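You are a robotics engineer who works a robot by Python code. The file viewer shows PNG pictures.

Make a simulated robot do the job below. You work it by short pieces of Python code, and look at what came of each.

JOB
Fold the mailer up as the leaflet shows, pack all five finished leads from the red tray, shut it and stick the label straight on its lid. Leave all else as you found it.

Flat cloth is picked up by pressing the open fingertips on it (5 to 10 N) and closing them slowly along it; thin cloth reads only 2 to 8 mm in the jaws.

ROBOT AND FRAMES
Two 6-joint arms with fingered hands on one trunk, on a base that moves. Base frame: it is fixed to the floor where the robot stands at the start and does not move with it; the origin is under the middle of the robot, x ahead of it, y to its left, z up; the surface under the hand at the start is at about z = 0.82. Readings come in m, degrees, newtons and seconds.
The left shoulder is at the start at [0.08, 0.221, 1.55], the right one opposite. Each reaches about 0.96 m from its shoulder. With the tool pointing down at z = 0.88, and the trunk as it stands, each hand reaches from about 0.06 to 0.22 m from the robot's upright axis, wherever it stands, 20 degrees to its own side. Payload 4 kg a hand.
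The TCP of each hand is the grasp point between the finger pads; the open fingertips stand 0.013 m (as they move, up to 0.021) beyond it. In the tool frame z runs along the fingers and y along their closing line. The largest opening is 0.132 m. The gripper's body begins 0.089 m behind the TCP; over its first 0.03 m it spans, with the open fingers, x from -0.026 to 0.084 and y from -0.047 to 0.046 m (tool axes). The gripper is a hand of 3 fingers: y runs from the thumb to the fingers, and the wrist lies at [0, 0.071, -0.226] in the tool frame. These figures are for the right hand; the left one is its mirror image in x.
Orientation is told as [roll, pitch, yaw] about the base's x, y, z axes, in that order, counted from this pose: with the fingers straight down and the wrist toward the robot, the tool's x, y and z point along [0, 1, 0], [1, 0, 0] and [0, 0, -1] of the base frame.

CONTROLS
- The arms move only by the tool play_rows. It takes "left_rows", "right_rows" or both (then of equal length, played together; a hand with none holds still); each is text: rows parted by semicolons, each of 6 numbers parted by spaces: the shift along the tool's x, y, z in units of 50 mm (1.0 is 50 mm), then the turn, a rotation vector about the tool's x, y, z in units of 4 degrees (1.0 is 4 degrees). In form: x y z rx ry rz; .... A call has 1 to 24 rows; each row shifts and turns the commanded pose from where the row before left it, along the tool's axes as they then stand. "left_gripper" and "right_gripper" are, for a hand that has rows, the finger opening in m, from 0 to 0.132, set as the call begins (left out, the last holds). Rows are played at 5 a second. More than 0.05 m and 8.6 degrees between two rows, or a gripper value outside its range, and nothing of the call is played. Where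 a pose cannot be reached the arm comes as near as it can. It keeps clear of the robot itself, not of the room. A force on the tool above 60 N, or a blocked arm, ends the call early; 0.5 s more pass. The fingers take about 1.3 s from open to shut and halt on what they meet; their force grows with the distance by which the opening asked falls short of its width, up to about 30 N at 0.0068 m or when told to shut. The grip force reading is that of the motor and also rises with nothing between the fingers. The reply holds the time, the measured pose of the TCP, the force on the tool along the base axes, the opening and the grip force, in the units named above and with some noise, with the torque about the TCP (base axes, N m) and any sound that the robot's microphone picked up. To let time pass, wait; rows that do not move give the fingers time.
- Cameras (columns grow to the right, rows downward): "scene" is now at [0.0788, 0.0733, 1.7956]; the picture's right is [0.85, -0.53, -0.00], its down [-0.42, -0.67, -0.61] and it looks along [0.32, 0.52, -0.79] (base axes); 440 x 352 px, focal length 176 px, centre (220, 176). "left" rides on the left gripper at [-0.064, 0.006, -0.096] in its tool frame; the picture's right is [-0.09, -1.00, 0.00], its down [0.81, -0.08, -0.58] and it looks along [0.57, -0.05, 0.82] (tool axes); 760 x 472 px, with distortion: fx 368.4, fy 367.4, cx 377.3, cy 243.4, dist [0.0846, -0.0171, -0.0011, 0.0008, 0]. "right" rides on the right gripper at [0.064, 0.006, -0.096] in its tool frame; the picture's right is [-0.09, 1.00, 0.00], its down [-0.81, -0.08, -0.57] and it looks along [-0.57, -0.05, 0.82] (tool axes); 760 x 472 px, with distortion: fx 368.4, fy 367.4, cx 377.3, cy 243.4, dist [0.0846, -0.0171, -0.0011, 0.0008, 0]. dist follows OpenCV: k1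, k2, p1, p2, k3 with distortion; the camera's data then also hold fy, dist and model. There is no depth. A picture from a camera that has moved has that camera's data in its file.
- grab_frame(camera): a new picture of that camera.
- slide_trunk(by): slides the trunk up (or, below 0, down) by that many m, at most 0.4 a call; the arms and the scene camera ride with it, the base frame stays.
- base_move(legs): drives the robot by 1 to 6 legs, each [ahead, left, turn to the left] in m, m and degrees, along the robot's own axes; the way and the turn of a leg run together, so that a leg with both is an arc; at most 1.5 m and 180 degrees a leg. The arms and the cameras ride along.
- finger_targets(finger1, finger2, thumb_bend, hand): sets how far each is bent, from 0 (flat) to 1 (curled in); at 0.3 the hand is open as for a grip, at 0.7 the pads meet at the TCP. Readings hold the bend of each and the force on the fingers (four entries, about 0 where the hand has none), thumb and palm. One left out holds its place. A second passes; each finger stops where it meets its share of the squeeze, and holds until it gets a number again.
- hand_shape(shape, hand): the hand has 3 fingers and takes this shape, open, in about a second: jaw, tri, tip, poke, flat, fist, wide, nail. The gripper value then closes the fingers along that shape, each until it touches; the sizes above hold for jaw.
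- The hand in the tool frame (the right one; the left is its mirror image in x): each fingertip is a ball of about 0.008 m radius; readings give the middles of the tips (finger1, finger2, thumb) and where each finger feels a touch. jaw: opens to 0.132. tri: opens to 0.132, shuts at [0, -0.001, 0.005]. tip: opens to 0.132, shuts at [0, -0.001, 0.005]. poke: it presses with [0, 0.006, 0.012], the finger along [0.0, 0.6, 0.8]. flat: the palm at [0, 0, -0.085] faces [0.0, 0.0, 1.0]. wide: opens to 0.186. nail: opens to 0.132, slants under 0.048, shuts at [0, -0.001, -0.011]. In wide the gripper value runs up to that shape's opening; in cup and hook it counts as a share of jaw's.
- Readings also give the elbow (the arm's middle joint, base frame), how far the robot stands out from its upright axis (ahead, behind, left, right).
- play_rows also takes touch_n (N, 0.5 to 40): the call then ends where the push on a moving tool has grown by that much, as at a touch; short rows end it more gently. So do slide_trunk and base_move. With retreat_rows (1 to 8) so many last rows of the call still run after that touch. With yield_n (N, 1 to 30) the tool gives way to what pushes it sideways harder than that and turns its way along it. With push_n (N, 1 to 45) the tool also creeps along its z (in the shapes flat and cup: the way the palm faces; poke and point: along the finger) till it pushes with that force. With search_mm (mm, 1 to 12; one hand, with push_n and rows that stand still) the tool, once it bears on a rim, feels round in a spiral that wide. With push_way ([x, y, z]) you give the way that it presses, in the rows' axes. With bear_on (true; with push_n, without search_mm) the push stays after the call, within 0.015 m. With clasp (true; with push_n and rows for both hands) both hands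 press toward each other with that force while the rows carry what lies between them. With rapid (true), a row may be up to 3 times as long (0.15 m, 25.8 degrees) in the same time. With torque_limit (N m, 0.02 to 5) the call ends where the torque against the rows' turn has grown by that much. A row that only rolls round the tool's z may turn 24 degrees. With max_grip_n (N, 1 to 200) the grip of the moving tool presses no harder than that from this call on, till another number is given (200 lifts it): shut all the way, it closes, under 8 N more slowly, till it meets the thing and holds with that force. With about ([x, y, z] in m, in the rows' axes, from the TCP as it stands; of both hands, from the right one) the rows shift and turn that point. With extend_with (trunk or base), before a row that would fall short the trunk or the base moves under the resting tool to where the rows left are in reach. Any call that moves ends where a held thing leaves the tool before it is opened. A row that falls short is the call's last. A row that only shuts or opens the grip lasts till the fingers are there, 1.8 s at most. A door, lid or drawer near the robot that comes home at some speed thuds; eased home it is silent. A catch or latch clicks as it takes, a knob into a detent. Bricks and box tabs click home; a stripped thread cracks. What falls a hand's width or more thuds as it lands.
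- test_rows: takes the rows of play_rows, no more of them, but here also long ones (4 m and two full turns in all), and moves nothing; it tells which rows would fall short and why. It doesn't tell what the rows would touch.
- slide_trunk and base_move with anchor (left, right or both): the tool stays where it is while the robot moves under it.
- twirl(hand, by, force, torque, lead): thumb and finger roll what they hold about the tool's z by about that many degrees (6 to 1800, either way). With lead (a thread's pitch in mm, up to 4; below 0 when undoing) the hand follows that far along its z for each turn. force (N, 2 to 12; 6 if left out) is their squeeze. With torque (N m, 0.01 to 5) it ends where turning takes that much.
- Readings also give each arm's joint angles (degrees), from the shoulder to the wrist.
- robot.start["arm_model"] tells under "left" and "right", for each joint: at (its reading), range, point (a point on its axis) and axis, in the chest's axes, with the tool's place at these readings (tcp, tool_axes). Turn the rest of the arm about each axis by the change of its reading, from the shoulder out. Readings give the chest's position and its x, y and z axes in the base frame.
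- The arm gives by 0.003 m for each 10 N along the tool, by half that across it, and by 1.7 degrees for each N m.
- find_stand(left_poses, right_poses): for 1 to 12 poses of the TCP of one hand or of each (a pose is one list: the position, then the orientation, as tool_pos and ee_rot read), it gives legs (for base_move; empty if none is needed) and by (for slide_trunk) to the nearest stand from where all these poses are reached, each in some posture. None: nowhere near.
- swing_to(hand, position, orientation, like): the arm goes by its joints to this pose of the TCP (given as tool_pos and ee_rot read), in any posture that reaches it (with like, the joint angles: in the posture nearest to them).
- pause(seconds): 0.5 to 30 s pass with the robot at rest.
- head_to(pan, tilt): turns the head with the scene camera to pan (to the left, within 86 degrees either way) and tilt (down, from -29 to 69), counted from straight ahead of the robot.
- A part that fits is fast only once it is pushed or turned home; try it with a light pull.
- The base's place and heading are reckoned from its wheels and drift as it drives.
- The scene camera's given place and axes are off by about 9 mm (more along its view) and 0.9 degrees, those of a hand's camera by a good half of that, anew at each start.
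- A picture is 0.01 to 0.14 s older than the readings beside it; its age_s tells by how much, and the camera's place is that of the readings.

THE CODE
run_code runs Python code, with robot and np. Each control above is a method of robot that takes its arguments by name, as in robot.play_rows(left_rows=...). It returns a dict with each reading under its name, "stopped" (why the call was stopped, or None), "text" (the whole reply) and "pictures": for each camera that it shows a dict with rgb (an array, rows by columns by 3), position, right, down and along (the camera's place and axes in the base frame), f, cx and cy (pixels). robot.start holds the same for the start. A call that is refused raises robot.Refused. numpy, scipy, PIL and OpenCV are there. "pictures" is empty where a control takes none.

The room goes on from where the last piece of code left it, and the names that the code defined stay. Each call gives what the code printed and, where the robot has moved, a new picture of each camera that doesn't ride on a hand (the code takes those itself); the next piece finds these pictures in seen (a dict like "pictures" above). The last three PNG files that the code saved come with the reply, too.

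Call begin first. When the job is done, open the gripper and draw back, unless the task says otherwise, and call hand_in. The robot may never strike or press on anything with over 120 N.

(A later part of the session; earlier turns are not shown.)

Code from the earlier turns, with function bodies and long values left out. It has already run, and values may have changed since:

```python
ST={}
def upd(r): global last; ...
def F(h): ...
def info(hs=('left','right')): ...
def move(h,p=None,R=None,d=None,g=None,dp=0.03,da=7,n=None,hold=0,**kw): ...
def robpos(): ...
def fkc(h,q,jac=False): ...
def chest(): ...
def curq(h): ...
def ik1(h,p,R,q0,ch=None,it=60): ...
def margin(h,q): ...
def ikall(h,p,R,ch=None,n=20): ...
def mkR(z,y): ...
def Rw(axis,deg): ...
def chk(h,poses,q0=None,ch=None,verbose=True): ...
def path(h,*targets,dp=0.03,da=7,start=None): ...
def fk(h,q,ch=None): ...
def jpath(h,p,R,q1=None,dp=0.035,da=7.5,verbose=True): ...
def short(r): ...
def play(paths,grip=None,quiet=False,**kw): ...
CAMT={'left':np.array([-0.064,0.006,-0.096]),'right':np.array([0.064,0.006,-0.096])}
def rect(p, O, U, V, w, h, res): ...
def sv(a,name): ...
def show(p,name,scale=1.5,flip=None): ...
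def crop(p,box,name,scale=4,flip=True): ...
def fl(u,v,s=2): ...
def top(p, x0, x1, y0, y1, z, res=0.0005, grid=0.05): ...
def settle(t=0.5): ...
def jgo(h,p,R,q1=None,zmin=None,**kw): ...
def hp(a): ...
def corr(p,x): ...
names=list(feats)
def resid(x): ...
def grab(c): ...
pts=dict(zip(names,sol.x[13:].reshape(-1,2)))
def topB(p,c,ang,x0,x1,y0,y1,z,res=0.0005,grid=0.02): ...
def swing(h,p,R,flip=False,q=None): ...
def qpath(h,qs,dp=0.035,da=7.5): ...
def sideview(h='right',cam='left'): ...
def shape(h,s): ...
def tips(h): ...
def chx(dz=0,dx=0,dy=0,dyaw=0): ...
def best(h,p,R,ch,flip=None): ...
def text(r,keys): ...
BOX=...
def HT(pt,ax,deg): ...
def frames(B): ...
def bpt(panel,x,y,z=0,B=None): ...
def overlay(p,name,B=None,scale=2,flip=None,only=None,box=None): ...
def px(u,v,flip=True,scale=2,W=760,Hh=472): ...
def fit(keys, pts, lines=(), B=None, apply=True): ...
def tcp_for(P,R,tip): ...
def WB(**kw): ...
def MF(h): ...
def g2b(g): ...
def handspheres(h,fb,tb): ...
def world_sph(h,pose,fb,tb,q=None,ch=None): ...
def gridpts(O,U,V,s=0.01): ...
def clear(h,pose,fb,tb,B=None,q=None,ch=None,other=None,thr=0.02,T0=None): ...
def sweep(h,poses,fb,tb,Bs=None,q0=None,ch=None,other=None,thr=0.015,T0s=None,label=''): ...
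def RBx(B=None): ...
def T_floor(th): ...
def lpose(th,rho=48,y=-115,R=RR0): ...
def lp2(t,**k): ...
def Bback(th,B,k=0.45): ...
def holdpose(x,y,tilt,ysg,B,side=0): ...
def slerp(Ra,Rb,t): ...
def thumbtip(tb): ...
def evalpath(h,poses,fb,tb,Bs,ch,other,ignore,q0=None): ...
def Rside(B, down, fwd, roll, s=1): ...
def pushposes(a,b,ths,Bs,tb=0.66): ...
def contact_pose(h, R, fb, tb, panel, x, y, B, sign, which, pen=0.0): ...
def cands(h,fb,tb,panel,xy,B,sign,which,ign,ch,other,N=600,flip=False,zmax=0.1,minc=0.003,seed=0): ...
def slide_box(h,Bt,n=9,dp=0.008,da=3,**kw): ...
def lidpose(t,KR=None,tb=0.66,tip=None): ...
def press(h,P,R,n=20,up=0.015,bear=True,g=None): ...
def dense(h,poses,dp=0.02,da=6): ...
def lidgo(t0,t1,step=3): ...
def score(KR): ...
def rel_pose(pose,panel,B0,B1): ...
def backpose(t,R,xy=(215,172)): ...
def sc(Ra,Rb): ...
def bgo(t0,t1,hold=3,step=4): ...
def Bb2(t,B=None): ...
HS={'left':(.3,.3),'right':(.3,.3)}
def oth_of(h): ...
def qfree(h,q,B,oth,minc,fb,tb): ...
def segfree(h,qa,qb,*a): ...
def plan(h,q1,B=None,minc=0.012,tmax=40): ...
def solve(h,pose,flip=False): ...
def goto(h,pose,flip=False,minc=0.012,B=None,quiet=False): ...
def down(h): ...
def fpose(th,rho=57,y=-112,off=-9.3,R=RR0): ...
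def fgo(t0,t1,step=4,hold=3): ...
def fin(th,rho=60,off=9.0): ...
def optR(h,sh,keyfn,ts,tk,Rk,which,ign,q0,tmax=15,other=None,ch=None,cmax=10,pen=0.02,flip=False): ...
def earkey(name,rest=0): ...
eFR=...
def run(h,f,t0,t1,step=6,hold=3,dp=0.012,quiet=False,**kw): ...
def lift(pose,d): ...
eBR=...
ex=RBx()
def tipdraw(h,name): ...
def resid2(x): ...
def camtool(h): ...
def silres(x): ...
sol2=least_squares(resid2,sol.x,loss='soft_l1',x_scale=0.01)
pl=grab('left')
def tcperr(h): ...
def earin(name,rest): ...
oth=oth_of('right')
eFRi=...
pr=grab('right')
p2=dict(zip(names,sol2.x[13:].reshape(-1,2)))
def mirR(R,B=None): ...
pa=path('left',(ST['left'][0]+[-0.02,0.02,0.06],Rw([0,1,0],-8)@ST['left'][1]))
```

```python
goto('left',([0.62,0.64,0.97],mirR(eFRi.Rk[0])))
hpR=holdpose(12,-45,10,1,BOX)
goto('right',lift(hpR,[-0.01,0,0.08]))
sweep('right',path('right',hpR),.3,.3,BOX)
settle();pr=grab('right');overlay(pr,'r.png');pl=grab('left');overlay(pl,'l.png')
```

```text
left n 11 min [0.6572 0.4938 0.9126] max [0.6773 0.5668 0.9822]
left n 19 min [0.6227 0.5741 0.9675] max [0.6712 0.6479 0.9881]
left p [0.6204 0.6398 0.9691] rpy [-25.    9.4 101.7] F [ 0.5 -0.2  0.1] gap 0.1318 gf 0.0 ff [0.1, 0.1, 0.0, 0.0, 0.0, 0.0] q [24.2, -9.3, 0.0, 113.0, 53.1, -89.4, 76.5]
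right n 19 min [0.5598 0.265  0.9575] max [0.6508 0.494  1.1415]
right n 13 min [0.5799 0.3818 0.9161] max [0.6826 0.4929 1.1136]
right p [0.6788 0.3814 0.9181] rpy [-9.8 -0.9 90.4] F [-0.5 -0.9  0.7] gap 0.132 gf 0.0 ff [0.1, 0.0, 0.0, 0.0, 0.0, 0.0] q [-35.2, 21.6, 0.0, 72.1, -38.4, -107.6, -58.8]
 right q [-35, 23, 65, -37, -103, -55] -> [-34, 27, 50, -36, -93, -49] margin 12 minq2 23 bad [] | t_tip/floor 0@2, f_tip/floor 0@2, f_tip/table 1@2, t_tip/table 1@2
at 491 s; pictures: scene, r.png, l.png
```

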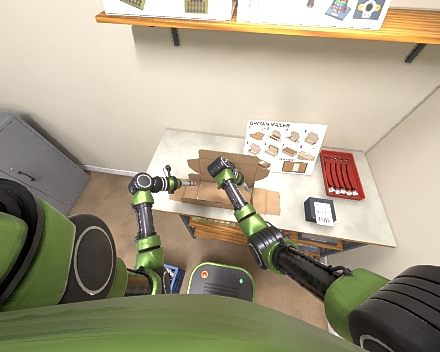

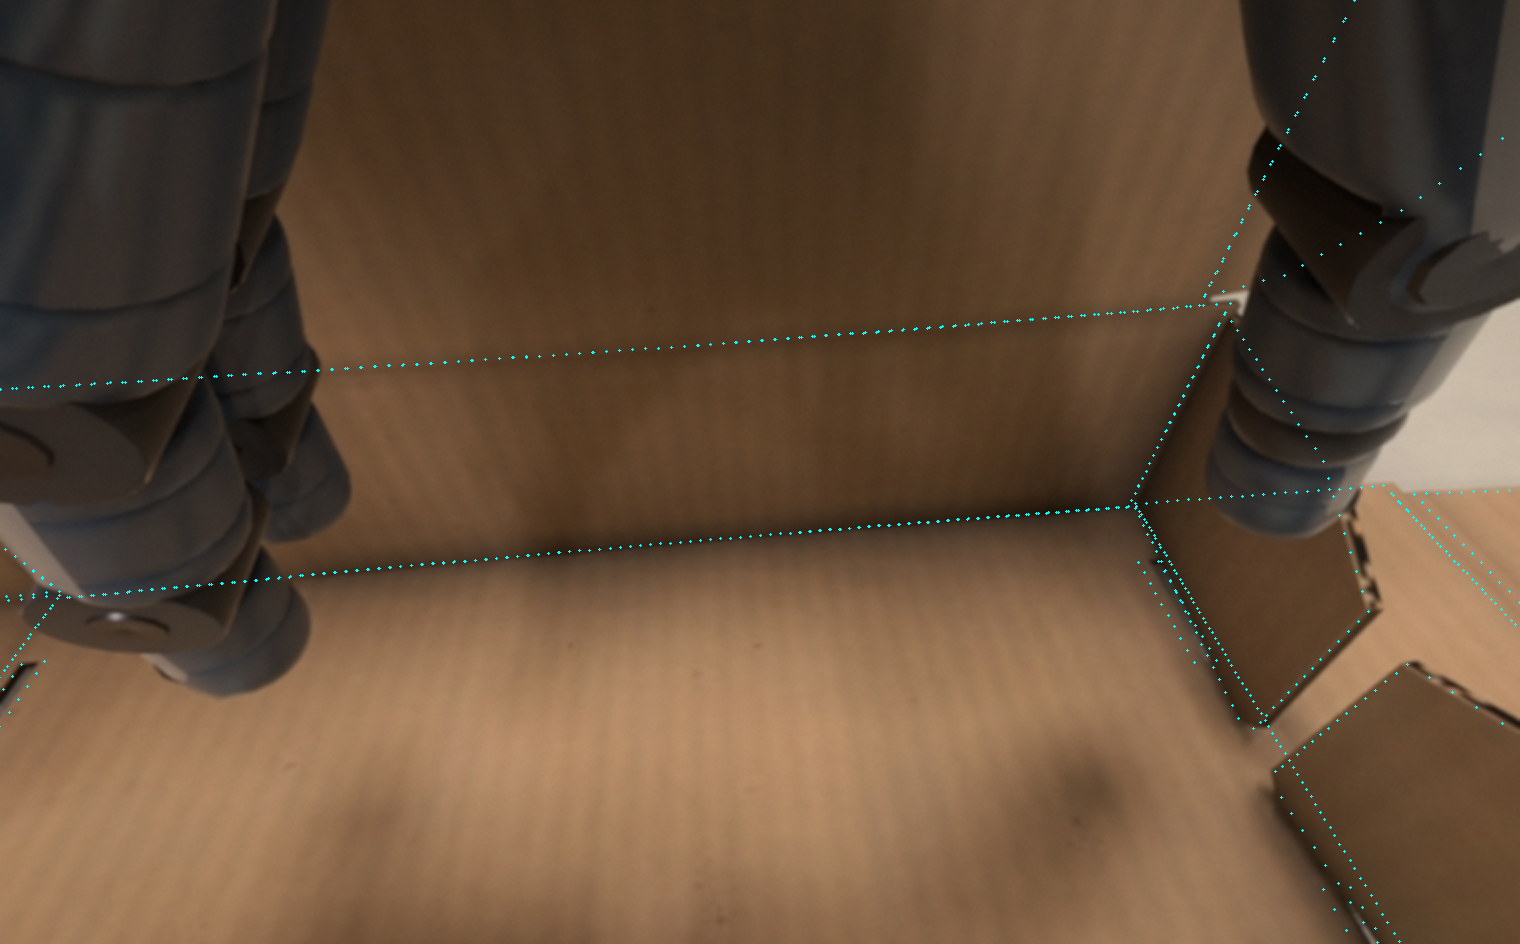

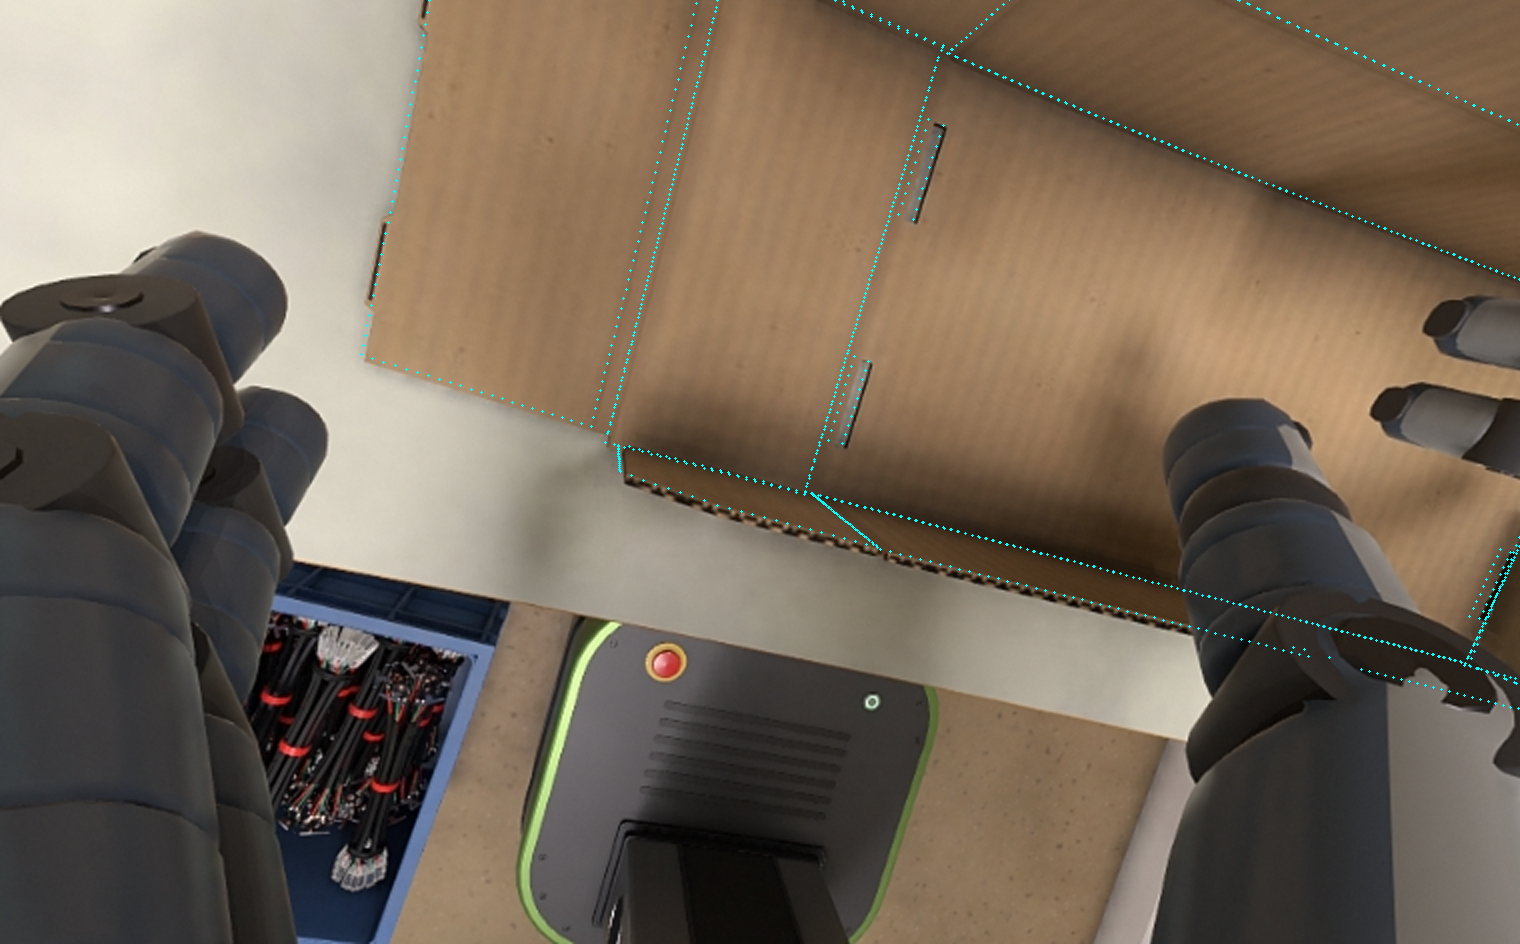

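```python
BOX.update(x=0.6708,y=0.4225)
hpR=holdpose(12,-40,10,1,BOX)
press('right',*hpR,n=9,bear=False)
slide_box('right',WB(x=0.671,y=0.345,a=0.2),n=9,push_way=down('right'))
move('right',hold=5,push_n=22,bear_on=True,push_way=down('right'))
move('left',d=[0,-0.075,0],quiet=True)
settle();pl=grab('left');overlay(pl,'l.png')
```

```text
!! stopped in row 6 (right hand): the force on the tool changed by as much as was asked; the commanded pose now lies on the row's line, as far along as the tool got
right p [0.6898 0.3821 0.8339] rpy [-10.1  -1.1  89.9] F [ 0.2 -1.3  9.1] gap 0.1313 gf 0.0 ff [4.0, 0.0, 0.0, 0.0, 4.5, 0.1] q [-34.7, 26.3, 0.0, 50.6, -36.4, -94.0, -48.2]
right end q [-27.  19.  61. -38. -92. -56.] margin 22.1 bad []
right p [0.6892 0.3063 0.8357] rpy [-10.2  -1.1  90. ] F [-0.3  3.4  7.4] gap 0.1319 gf 0.0 ff [2.5, 0.0, 0.0, 0.0, 6.1, 0.1] q [-27.2, 18.4, 0.0, 62.9, -38.4, -92.9, -56.7]
right p [0.6901 0.3058 0.8348] rpy [-10.3  -1.2  90. ] F [-0.9  0.7 22.6] gap 0.1318 gf 0.0 ff [9.8, 0.1, 0.0, 0.0, 12.7, 0.0] q [-27.1, 18.7, 0.0, 62.3, -38.4, -92.5, -56.6]
at 502 s; pictures: scene, l.png
```

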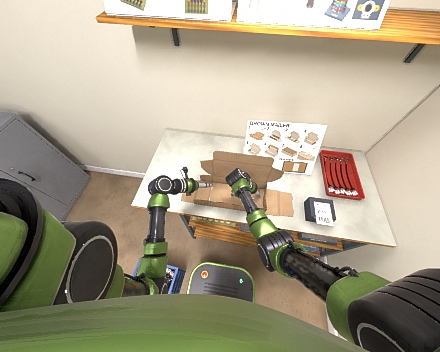

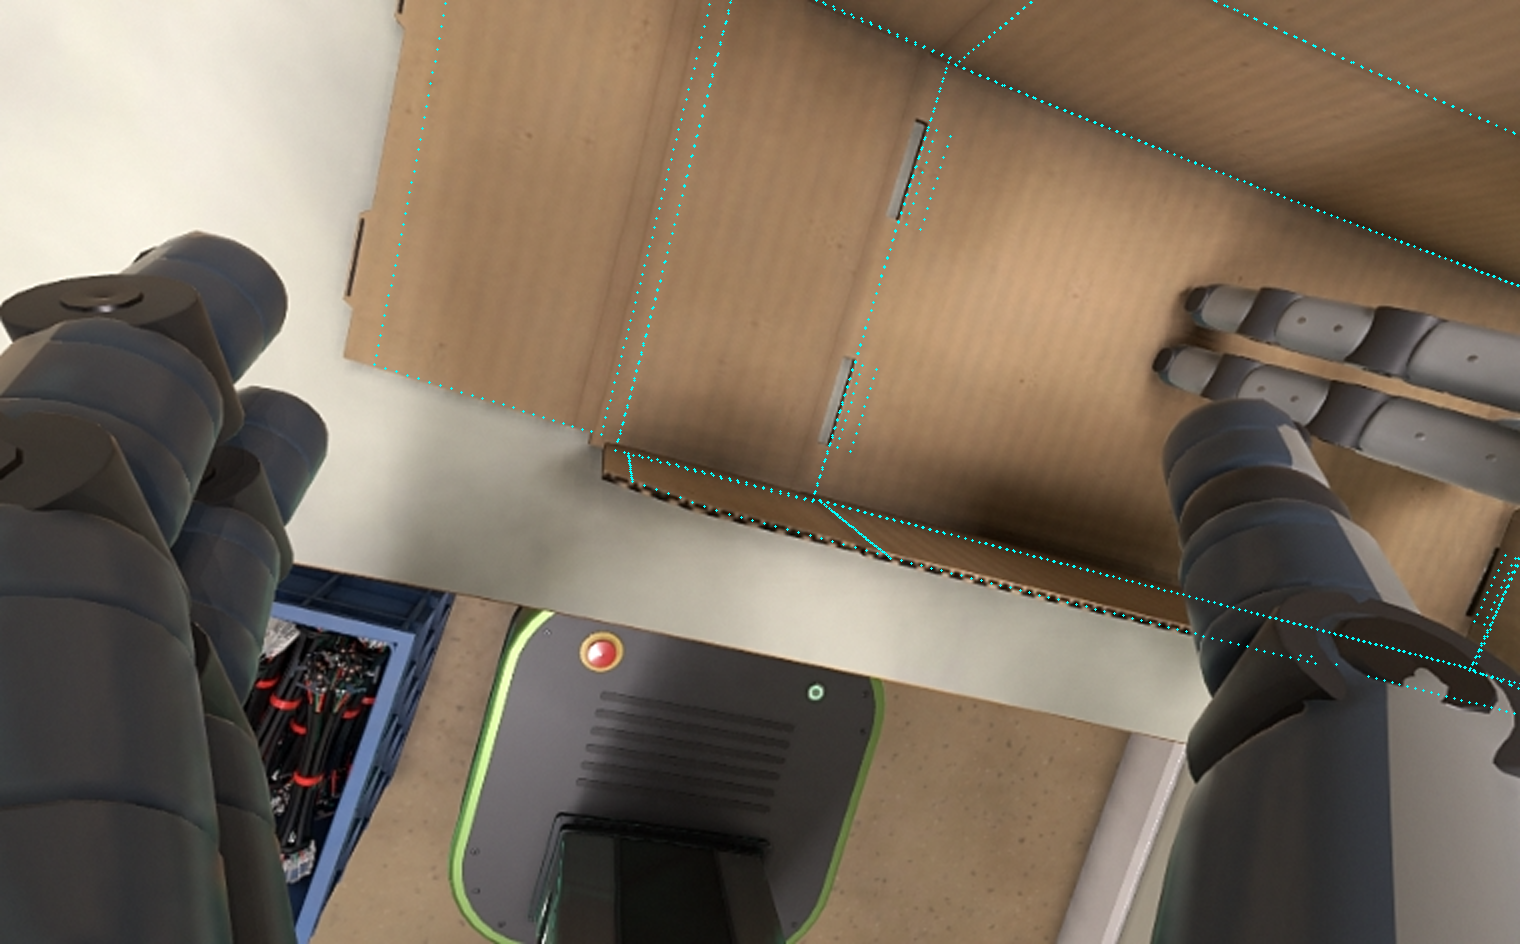

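```python
nf=dict(flip=False)
fit(['x','y','a','front'],[(pl,'floor',56,148,px(927,124,**nf)),(pl,'floor',25,148,px(899,219,**nf)),(pl,'floor',-25,148,px(854,360,**nf)),(pl,'floor',-56,148,px(829,444,**nf)),(pl,'iL',-70.5,307.5,px(344,356,**nf)),(pl,'eFL',-131,226,px(603,477,**nf)),(pl,'floor',-25,-148,px(1497,548,**nf))],[(pl,'front',(-148.5,154),(-148.5,0),px(1150,620,**nf))])
shape('left','flat');settle(1.5);print(tips('left'));HS['left']=('flat',0)
oth=oth_of('left');ts=[-16,0,30,60,90,105,120]
eFL=optR('left',('flat',0),earkey('eFL'),ts,[0,130],[mirR(R) for R in eFR.Rk],['f_tip'],['f_tip/eFL','t_tip/eFL','f_mid/eFL'],curq('left'),other=oth,tmax=6)
goto('left',lift(eFL(-16),[0,0,0.05]))
move('left',*eFL(-16),dp=0.012,quiet=True);print(tcperr('left'))
run('left',eFL,-16,119,step=7)
settle(4);print(MF('left'))
pl=grab('left');overlay(pl,'l1.png',B=WB(eFL=119),scale=1.5)
run('left',eFL,119,62,step=8)
pl=grab('left');overlay(pl,'l2.png',B=WB(eFL=95),scale=1.5)
```

```text
{'x': 0.6723, 'y': 0.3535, 'a': 0.4668, 'front': 88.3243} res [ 0.3  0.3 -0.2 -0.1  0.6  0.3  0.5 -0.1  0.2  0.5 -0.5 -1.  -2.9 -1.1 -0.6]
[[-0.0115  0.0255  0.0164]
 [ 0.0123  0.0262  0.0155]
 [-0.0001  0.0234  0.0003]]
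score 35.0 {'cl': np.float64(0.011), 'ck': 't_mid/eFL', 'wm': np.float64(16.18), 'mq2': np.float64(-9.854), 'q0': array([ 10.6, -12.4, 115.9,  49. , -79.1,  84.7]), 'q1': array([  7.555,   1.86 ,  83.656,  69.222, -85.683,  73.389])}
  z [ 0.25 -0.45 -0.86] y [ 0.03  0.89 -0.46]
  z [ 0.24 -0.46 -0.86] y [ 0.02  0.89 -0.46]
left n 4 min [0.5558 0.5453 0.936 ] max [0.6019 0.5594 0.953 ]
left p [0.5509 0.5423 0.9376] rpy [-14.8  27.2  88.8] F [-0.1 -0.2 -1.1] gap 0.0 gf 0.1 ff [0.0, 0.0, 0.1, 0.1, 0.1, 0.0] q [22.2, -11.7, 0.0, 105.3, 68.8, -102.0, 74.9]
[-0.0006  0.0012 -0.0003]
left p [0.6479 0.475  0.8973] rpy [-14.3  27.8  89.1] F [-0.9  1.6  0.5] gap 0.0 gf 0.1 ff [0.0, 0.0, 0.1, 0.0, 0.0, 0.1] q [7.3, 1.2, 0.0, 85.2, 69.2, -85.7, 74.2]
mean [-0.62  0.8   0.02] [-2.48  0.65 22.37]
[-0.06  0.96 -0.03]
left p [0.6163 0.5214 0.8905] rpy [-14.8  27.3  88.8] F [ 0.  -0.6 -0.4] gap 0.0 gf 0.0 ff [0.0, 0.0, 0.0, 0.0, 0.0, 0.0] q [15.2, -2.2, 0.0, 87.8, 68.4, -92.6, 70.2]
mean [-0.18  0.12 -0.06] [-1.33  0.61 21.3 ]
at 520 s; pictures: scene, l1.png, l2.png
```

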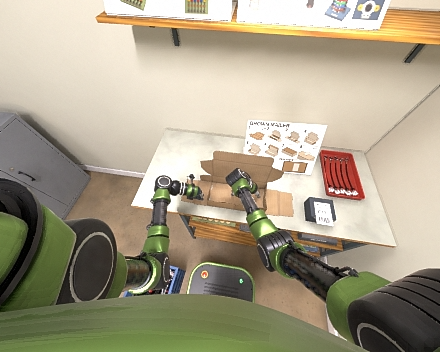

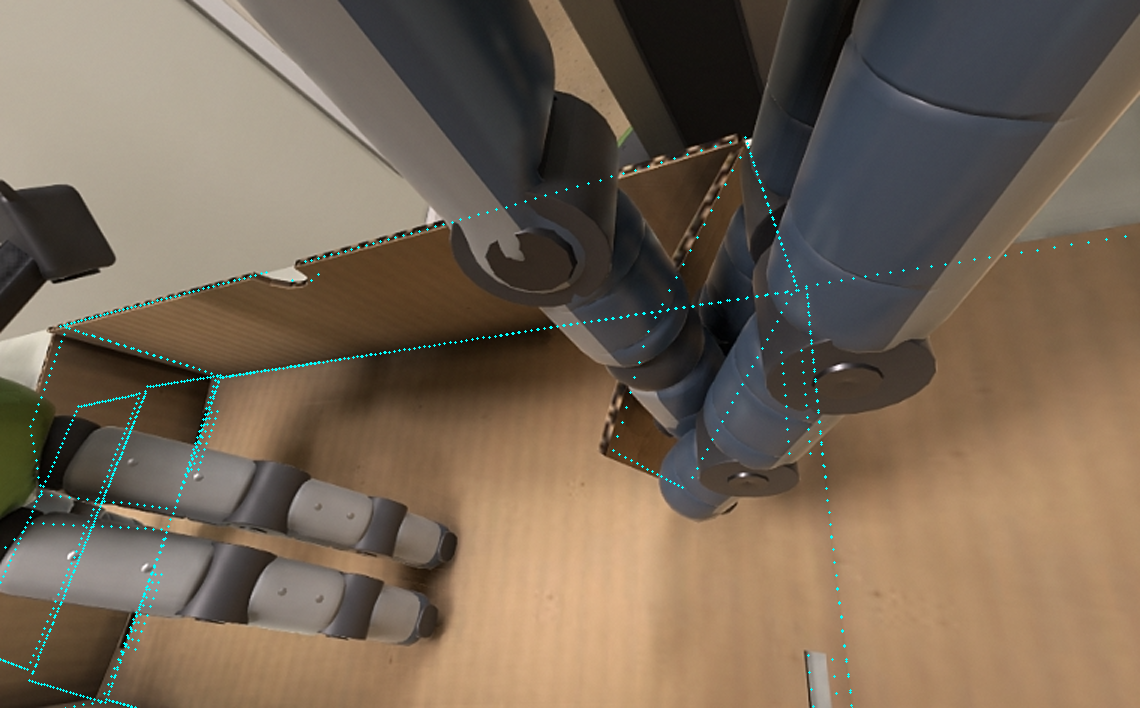

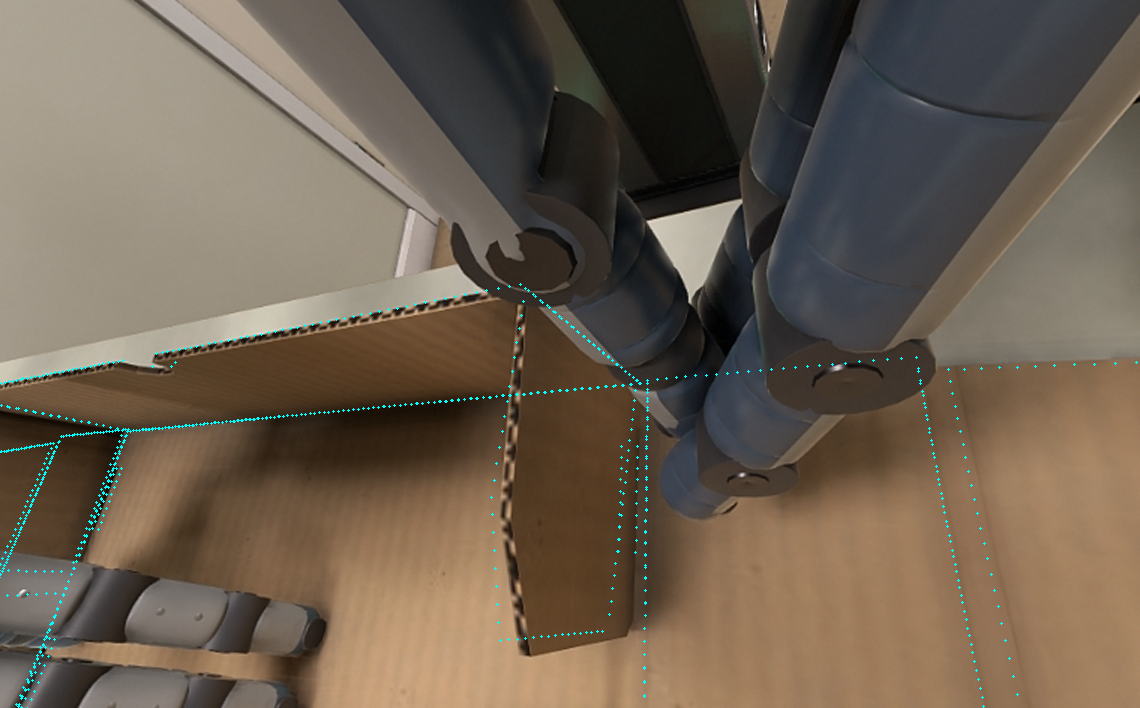

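```python
run('left',eFL,62,121,step=8,quiet=True);settle(3)
run('left',eFL,121,62,step=8,quiet=True)
pl=grab('left');overlay(pl,'l0.png',B=WB(eFL=95),scale=1.5)
BOX['eFL']=95
oth=oth_of('left')
eBL=optR('left',('flat',0),earkey('eBL'),ts,[0,130],[mirR(R) for R in eBR.Rk],['f_tip'],['f_tip/eBL','t_tip/eBL','f_mid/eBL'],[15,35,29,66,-100,25],other=oth,tmax=12)
```

```text
mean [-0.01  0.75 -0.19] [-1.89  1.15 21.97]
mean [-0.22 -0.01 -0.13] [-1.14  0.54 21.53]
score 18.7 {'cl': np.float64(0.005), 'ck': 'f_tip/eFL', 'wm': np.float64(8.754), 'mq2': np.float64(12.611), 'q0': array([  15.,   35.,   29.,   66., -100.,   25.]), 'q1': array([  11.547,   12.649,   63.028,   71.234, -102.119,   40.027])}
  z [ 0.27 -0.61 -0.75] y [ 0.49  0.75 -0.44]
  z [ 0.28 -0.63 -0.72] y [ 0.47  0.74 -0.47]
at 529 s; pictures: scene, l0.png
```

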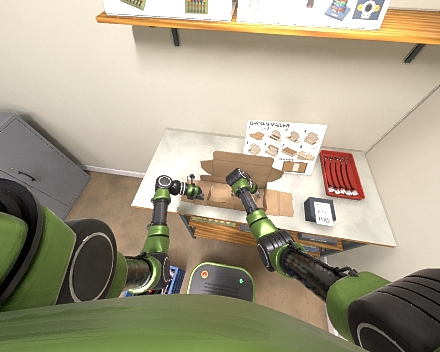

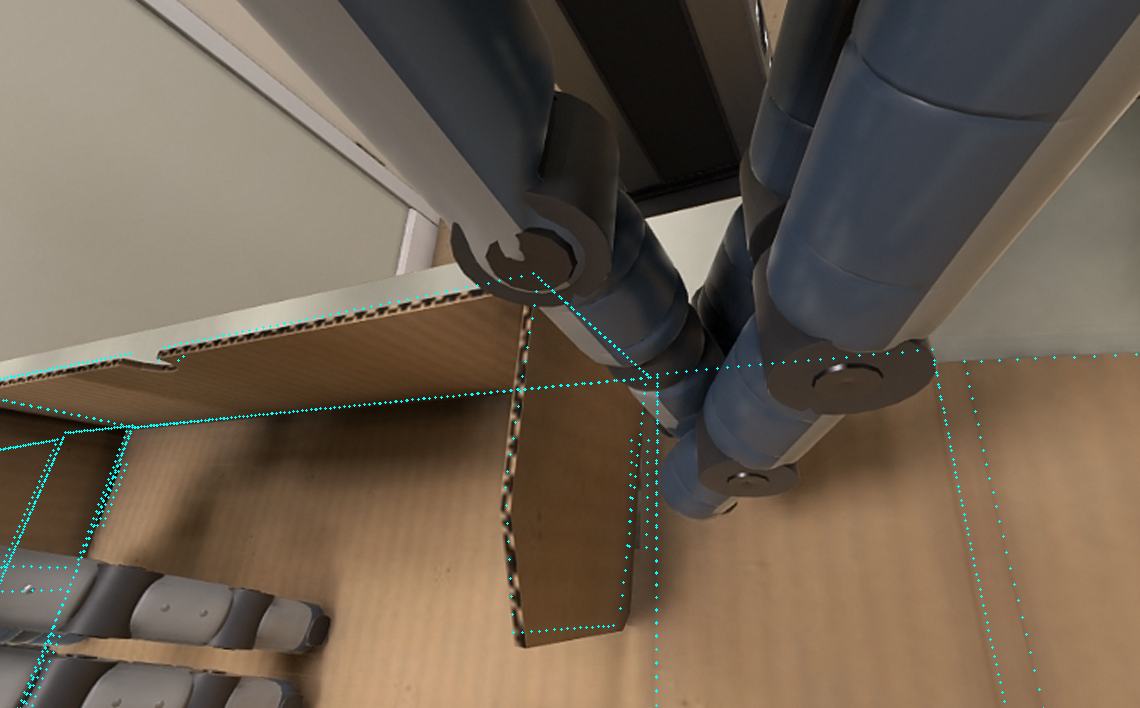

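```python
BOX.update(eFL=93.5,front=89.5)
move('left',d=[0,0.03,0.04],quiet=True)
st=lift(eBL(-16),ex@[0,0.035,0.015])
sweep('left',path('left',eBL(-16),start=st,dp=0.01),'flat',0,BOX,q0=eBL.q0,other=oth_of('left'))
goto('left',st)
move('left',*eBL(-16),dp=0.01,quiet=True);print(tcperr('left'))
run('left',eBL,-16,122,step=7)
settle(4);print(MF('left'))
pl=grab('left');overlay(pl,'l1.png',B=WB(eBL=122),scale=1.5)
run('left',eBL,122,62,step=8)
pl=grab('left');overlay(pl,'l2.png',B=WB(eBL=95),scale=1.5)
```

```text
left q [18, 38, 28, 64, -104, 27] -> [16, 37, 27, 65, -101, 27] margin 11 minq2 37 bad [] | t_prox/dL 6@3, f_mid/eBL 12@3, f_tip/eBL 13@3, t_mid/dL 14@3, palm/dL 15@3
left n 3 min [0.6476 0.5618 0.8918] max [0.7074 0.5865 0.9158]
left n 4 min [0.7335 0.5846 0.8877] max [0.7682 0.5898 0.9085]
left p [0.7643 0.5823 0.9102] rpy [-34.   26.   57.5] F [ 0.1 -0.3 -0.6] gap 0.0 gf 0.1 ff [0.0, 0.0, 0.1, 0.0, 0.0, 0.0] q [19.2, 35.2, 0.0, 33.4, 64.0, -106.1, 29.4]
[-0.0004  0.0001  0.002 ]
left p [0.6722 0.4827 0.8844] rpy [-35.1  27.6  58.1] F [0.1 1.2 0.2] gap 0.0 gf 0.0 ff [0.0, 0.0, 0.1, 0.1, 0.0, 0.0] q [11.4, 11.5, 0.0, 65.0, 71.2, -101.9, 40.6]
mean [0.22 1.34 0.24] [-0.83 -0.28 20.64]
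[-0.1   1.01 -0.01]
left p [0.7029 0.5264 0.8991] rpy [-34.4  27.1  57.3] F [-0.4 -0.1 -0.1] gap 0.0 gf 0.1 ff [0.0, 0.1, 0.0, 0.1, 0.1, 0.1] q [15.5, 18.5, 0.0, 58.2, 68.8, -106.5, 39.0]
mean [-0.13  0.01 -0.11] [-1.25 -0.3  22.53]
at 546 s; pictures: scene, l1.png, l2.png
```

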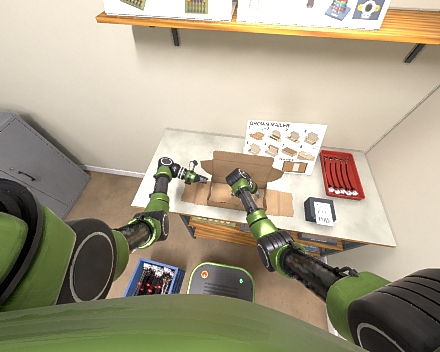

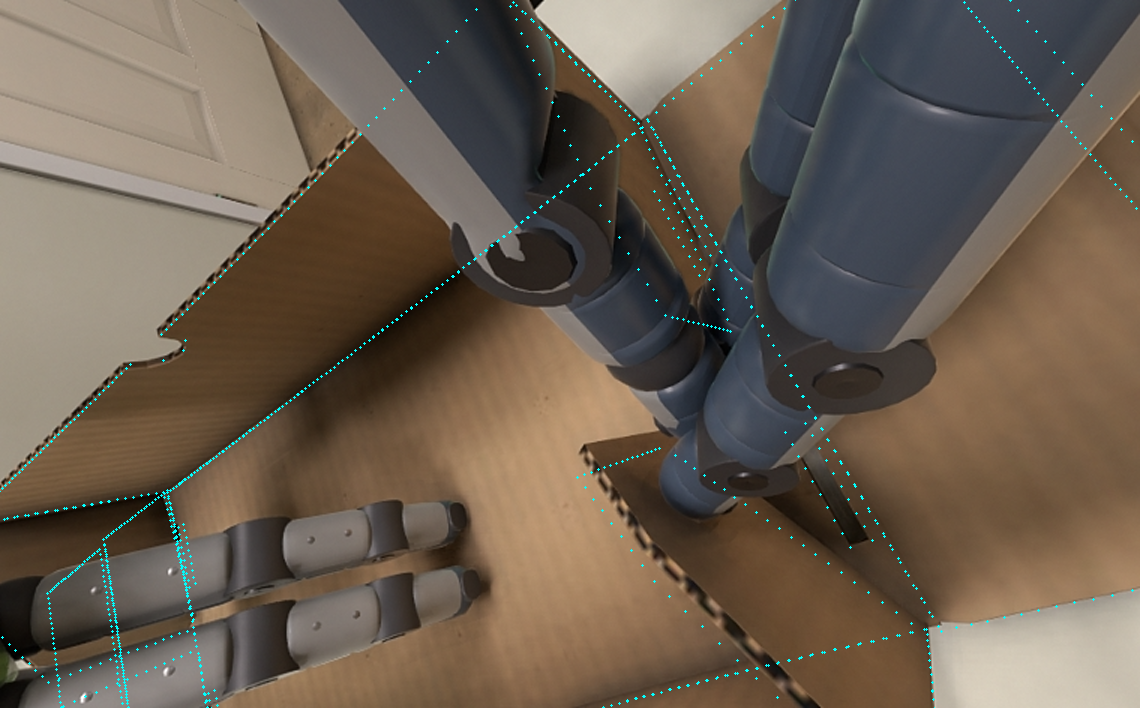

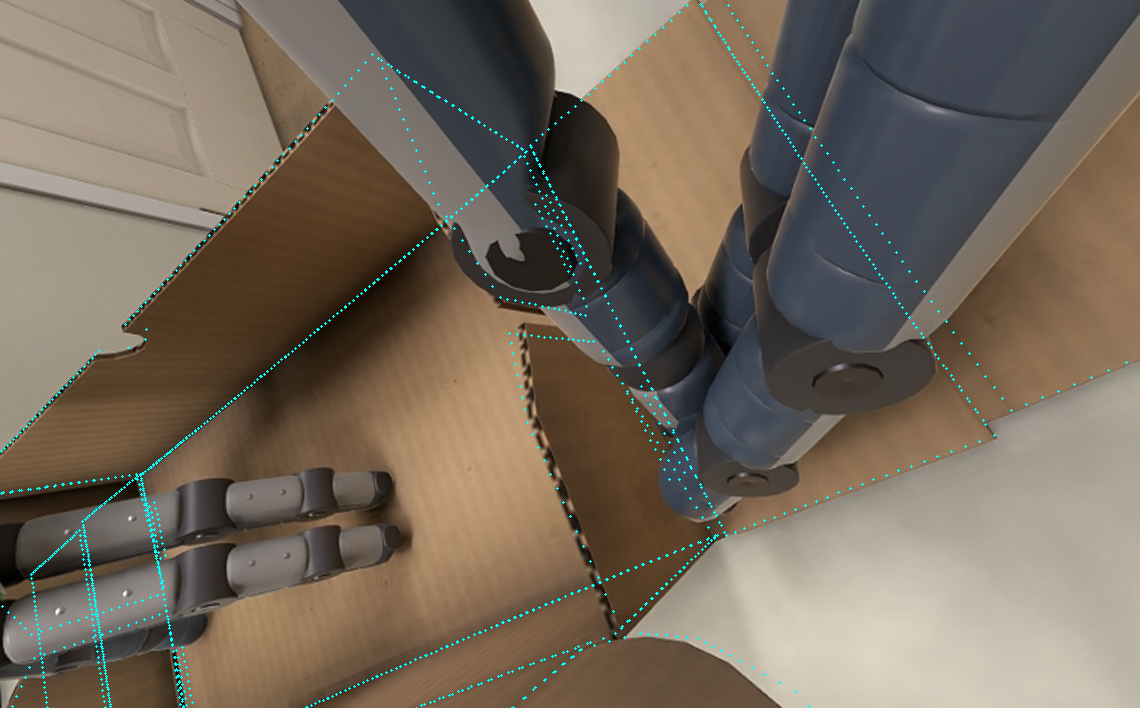

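```python
BOX.update(eBL=92.5,back=91)
move('left',d=[-0.02,0.04,0.05],quiet=True)
shape('left','jaw');HS['left']=(.3,.3);settle(0.5)
# camera looking toward -Y from the left
def campose(h,C,along,up):
    a=np.array(along,float);a/=np.linalg.norm(a)
    sx=-1 if h=='left' else 1
    at=np.array([-0.572*sx,-0.054,0.818]);dt=np.array([-0.8147*sx,-0.075,-0.575]);Mt=np.stack([np.cross(dt,at),dt,at],1)
    u=np.array(up,float);u=u-a*(u@a);u/=np.linalg.norm(u);Mw=np.stack([np.cross(u,a),u,a],1)
    U,_,Vt=np.linalg.svd(Mw@Mt.T);R=U@Vt;return (np.array(C)-R@CAMT[h],R)
for up in ([0,0,1],[1,0,0.5],[-1,0,0.5],[0,0,-1]):
    ps=campose('left',[0.66,0.76,1.0],[0.1,-1,-0.35],up);print(up,[x.round(0) for x in ikall('left',*ps)],clear('left',ps,.3,.3,BOX))
```

```text
[0, 0, 1] [array([ 27.,   6.,  92.,  47., -71., 162.]), array([  27.,    6.,   92., -133.,   71.,  -18.])] {}
[1, 0, 0.5] [array([  22.,   31.,   56., -160.,   97.,   27.]), array([  22.,   31.,   56.,   20.,  -97., -153.])] {}
[-1, 0, 0.5] [array([ 37.,   3.,  75., 102., -86.,  79.]), array([  37.,    3.,   75.,  -78.,   86., -101.])] {}
[0, 0, -1] [] {}
at 548 s; pictures: scene
```

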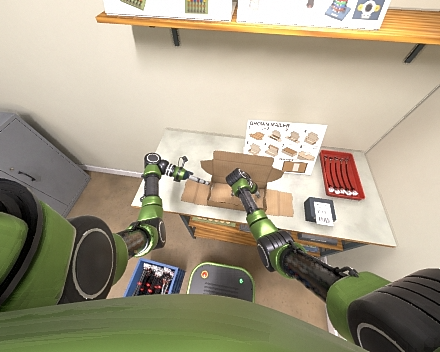

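```python
goto('left',campose('left',[0.69,0.76,1.0],[0.05,-1,-0.3],[-0.35,0,1]))
settle();pl=grab('left');print(overlay(pl,'l.png'))
```

```text
left n 15 min [0.6841 0.574  0.9296] max [0.6991 0.6518 0.9603]
left p [0.6962 0.6516 0.9651] rpy [ 35.2  22.4 171.9] F [-0.9  0.4  0.1] gap 0.1309 gf 0.1 ff [0.0, 0.1, 0.0, 0.0, 0.1, 0.0] q [29.5, 6.1, 0.0, 87.9, 67.2, -68.9, 137.0]
True
at 553 s; pictures: scene, l.png
```

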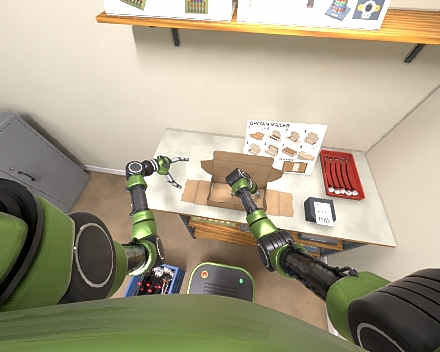

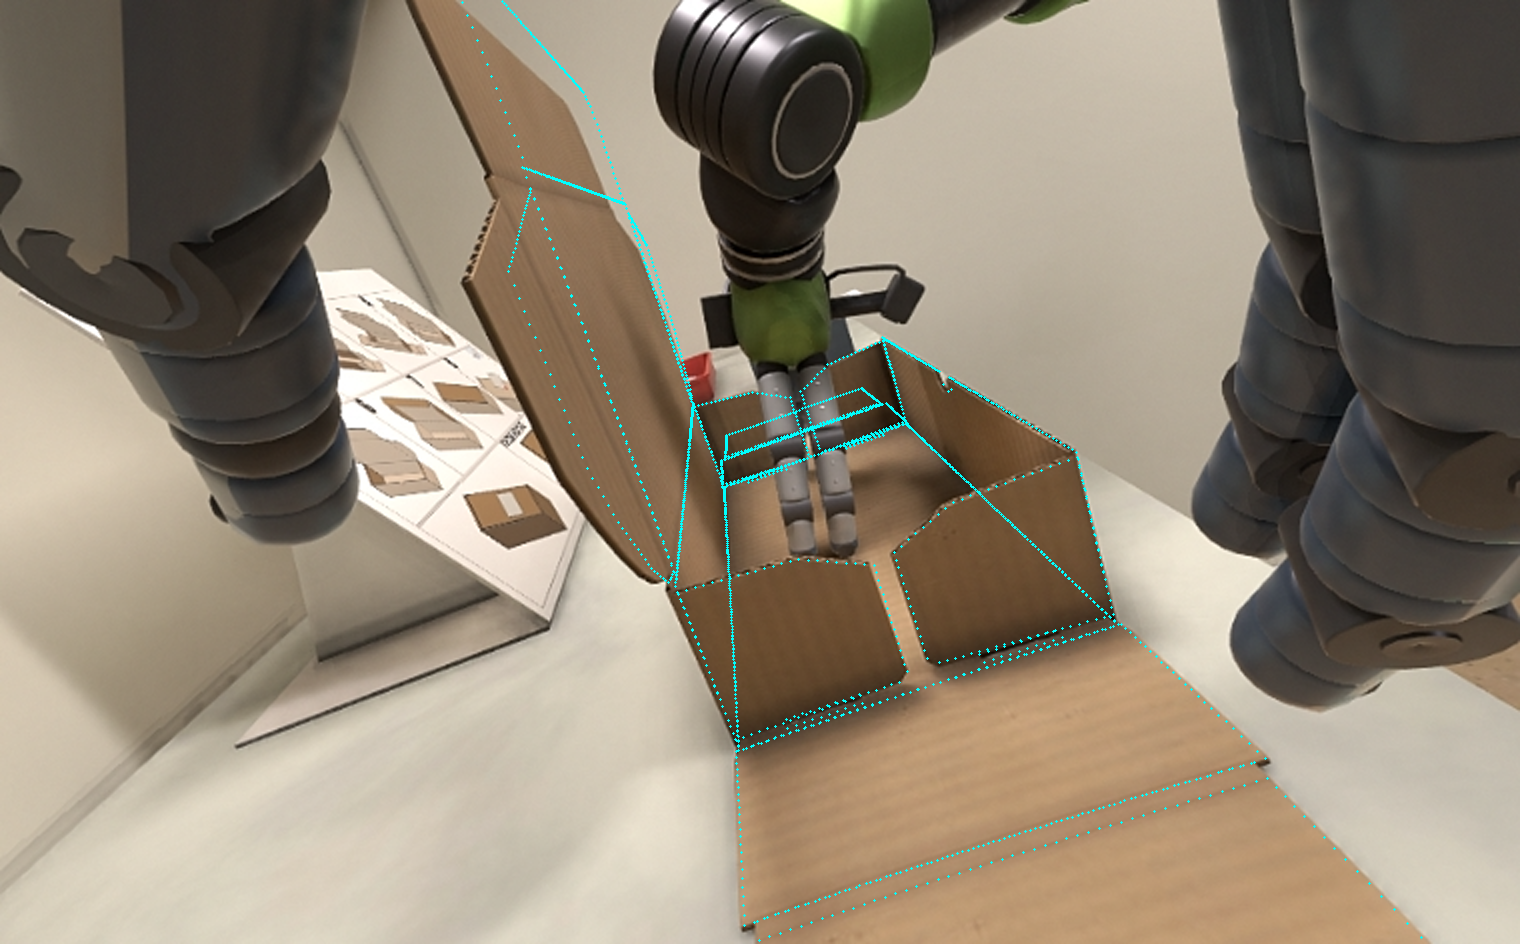

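```python
fit(['x','y','a','front','back','lid','dL','eFL','eBL'],[(pl,'sL',77.5,230,px(744,929)),(pl,'sL',-77.5,230,px(1270,762)),(pl,'back',149.5,154,px(670,587)),(pl,'front',-148.5,154,px(1075,452)),(pl,'front',-148.5,-154,px(884,341)),(pl,'lid',298.5,147,px(488,177)),(pl,'dL',269,210,px(467,280)),(pl,'eFL',-131,226,px(894,552)),(pl,'eBL',131,226,px(874,564)),(pl,'floor',76.5,156.5,px(737,750)),(pl,'floor',-76.5,156.5,px(1117,622)),(pl,'back',149.5,-154,px(693,405))])
_hs=handspheres
def handspheres(h,fb,tb):
    C,r,n=_hs(h,fb,tb);sx=1 if h=='right' else -1
    E=np.array([[-0.036*sx,y,z] for y in (-0.005,0.012) for z in (-0.105,-0.125)])
    return np.vstack([C,E]),np.r_[r,[0.012]*4],n+['box']*4
```

```text
{'x': 0.6719, 'y': 0.3545, 'a': 0.3414, 'front': 89.9176, 'back': 90.0106, 'lid': -1.2384, 'dL': -0.9183, 'eFL': 94.8079, 'eBL': 91.7453} res [-0.1  0.6  0.9  0.3 -1.  -0.6 -0.7 -0.4  0.7  1.8 -0.1 -0.4 -0.4 -2.4  0.5 -0.1  1.1 -0.5 -0.8 -0.8 -1.4 -1.9  0.4  0.8]
at 553 s; pictures: none, as the robot has not moved
```

```python
move('right',hold=4,push_n=10,push_way=down('right'),quiet=True)
slide_box('right',WB(x=0.563,y=0.365,a=0),n=10,push_way=down('right'))
r=upd(robot.base_move(legs=[[-0.11,0,0]],anchor='right'));short(r);print(robpos());info()
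move('right',hold=5,push_n=22,bear_on=True,push_way=down('right'))
settle();pl=grab('left');print(overlay(pl,'l.png'));pr=grab('right');overlay(pr,'r.png',scale=1.5)
```

```text
right end q [ -36.    4.   82.  -37. -102.  -53.] margin 12.6 bad []
right p [0.5804 0.3149 0.8347] rpy [-10.5  -1.2  89.7] F [ 3.2 -1.8 10.4] gap 0.1306 gf 0.0 ff [3.9, 0.0, 0.0, 0.0, 6.1, 0.0] q [-35.6, 3.3, 0.0, 82.7, -36.9, -101.7, -52.5]
(array([0.0241, 0.3667]), 0.20000000000000107)
left p [0.5858 0.6519 0.9666] rpy [ 35.2  22.2 171.9] F [-0.  -0.5 -0.5] gap 0.1309 gf 0.0 ff [0.1, 0.0, 0.0, 0.0, 0.0, 0.1] q [29.6, 6.1, 0.0, 88.0, 67.2, -69.0, 137.0]
right p [0.5758 0.3159 0.8344] rpy [-10.4  -1.1  89.6] F [-2.7 -0.9 11.9] gap 0.1318 gf 0.1 ff [4.1, 0.1, 0.0, 0.0, 7.1, 0.0] q [-28.2, 19.2, 0.0, 61.6, -38.1, -93.4, -55.3]
right p [0.5779 0.315  0.8347] rpy [-10.1  -0.9  89.7] F [-5.2 -2.5 20.9] gap 0.1317 gf 0.0 ff [10.4, 0.0, 0.0, 0.1, 10.5, 0.1] q [-28.1, 19.6, 0.0, 61.0, -38.1, -93.2, -55.3]
True
at 563 s; pictures: scene, l.png, r.png
```

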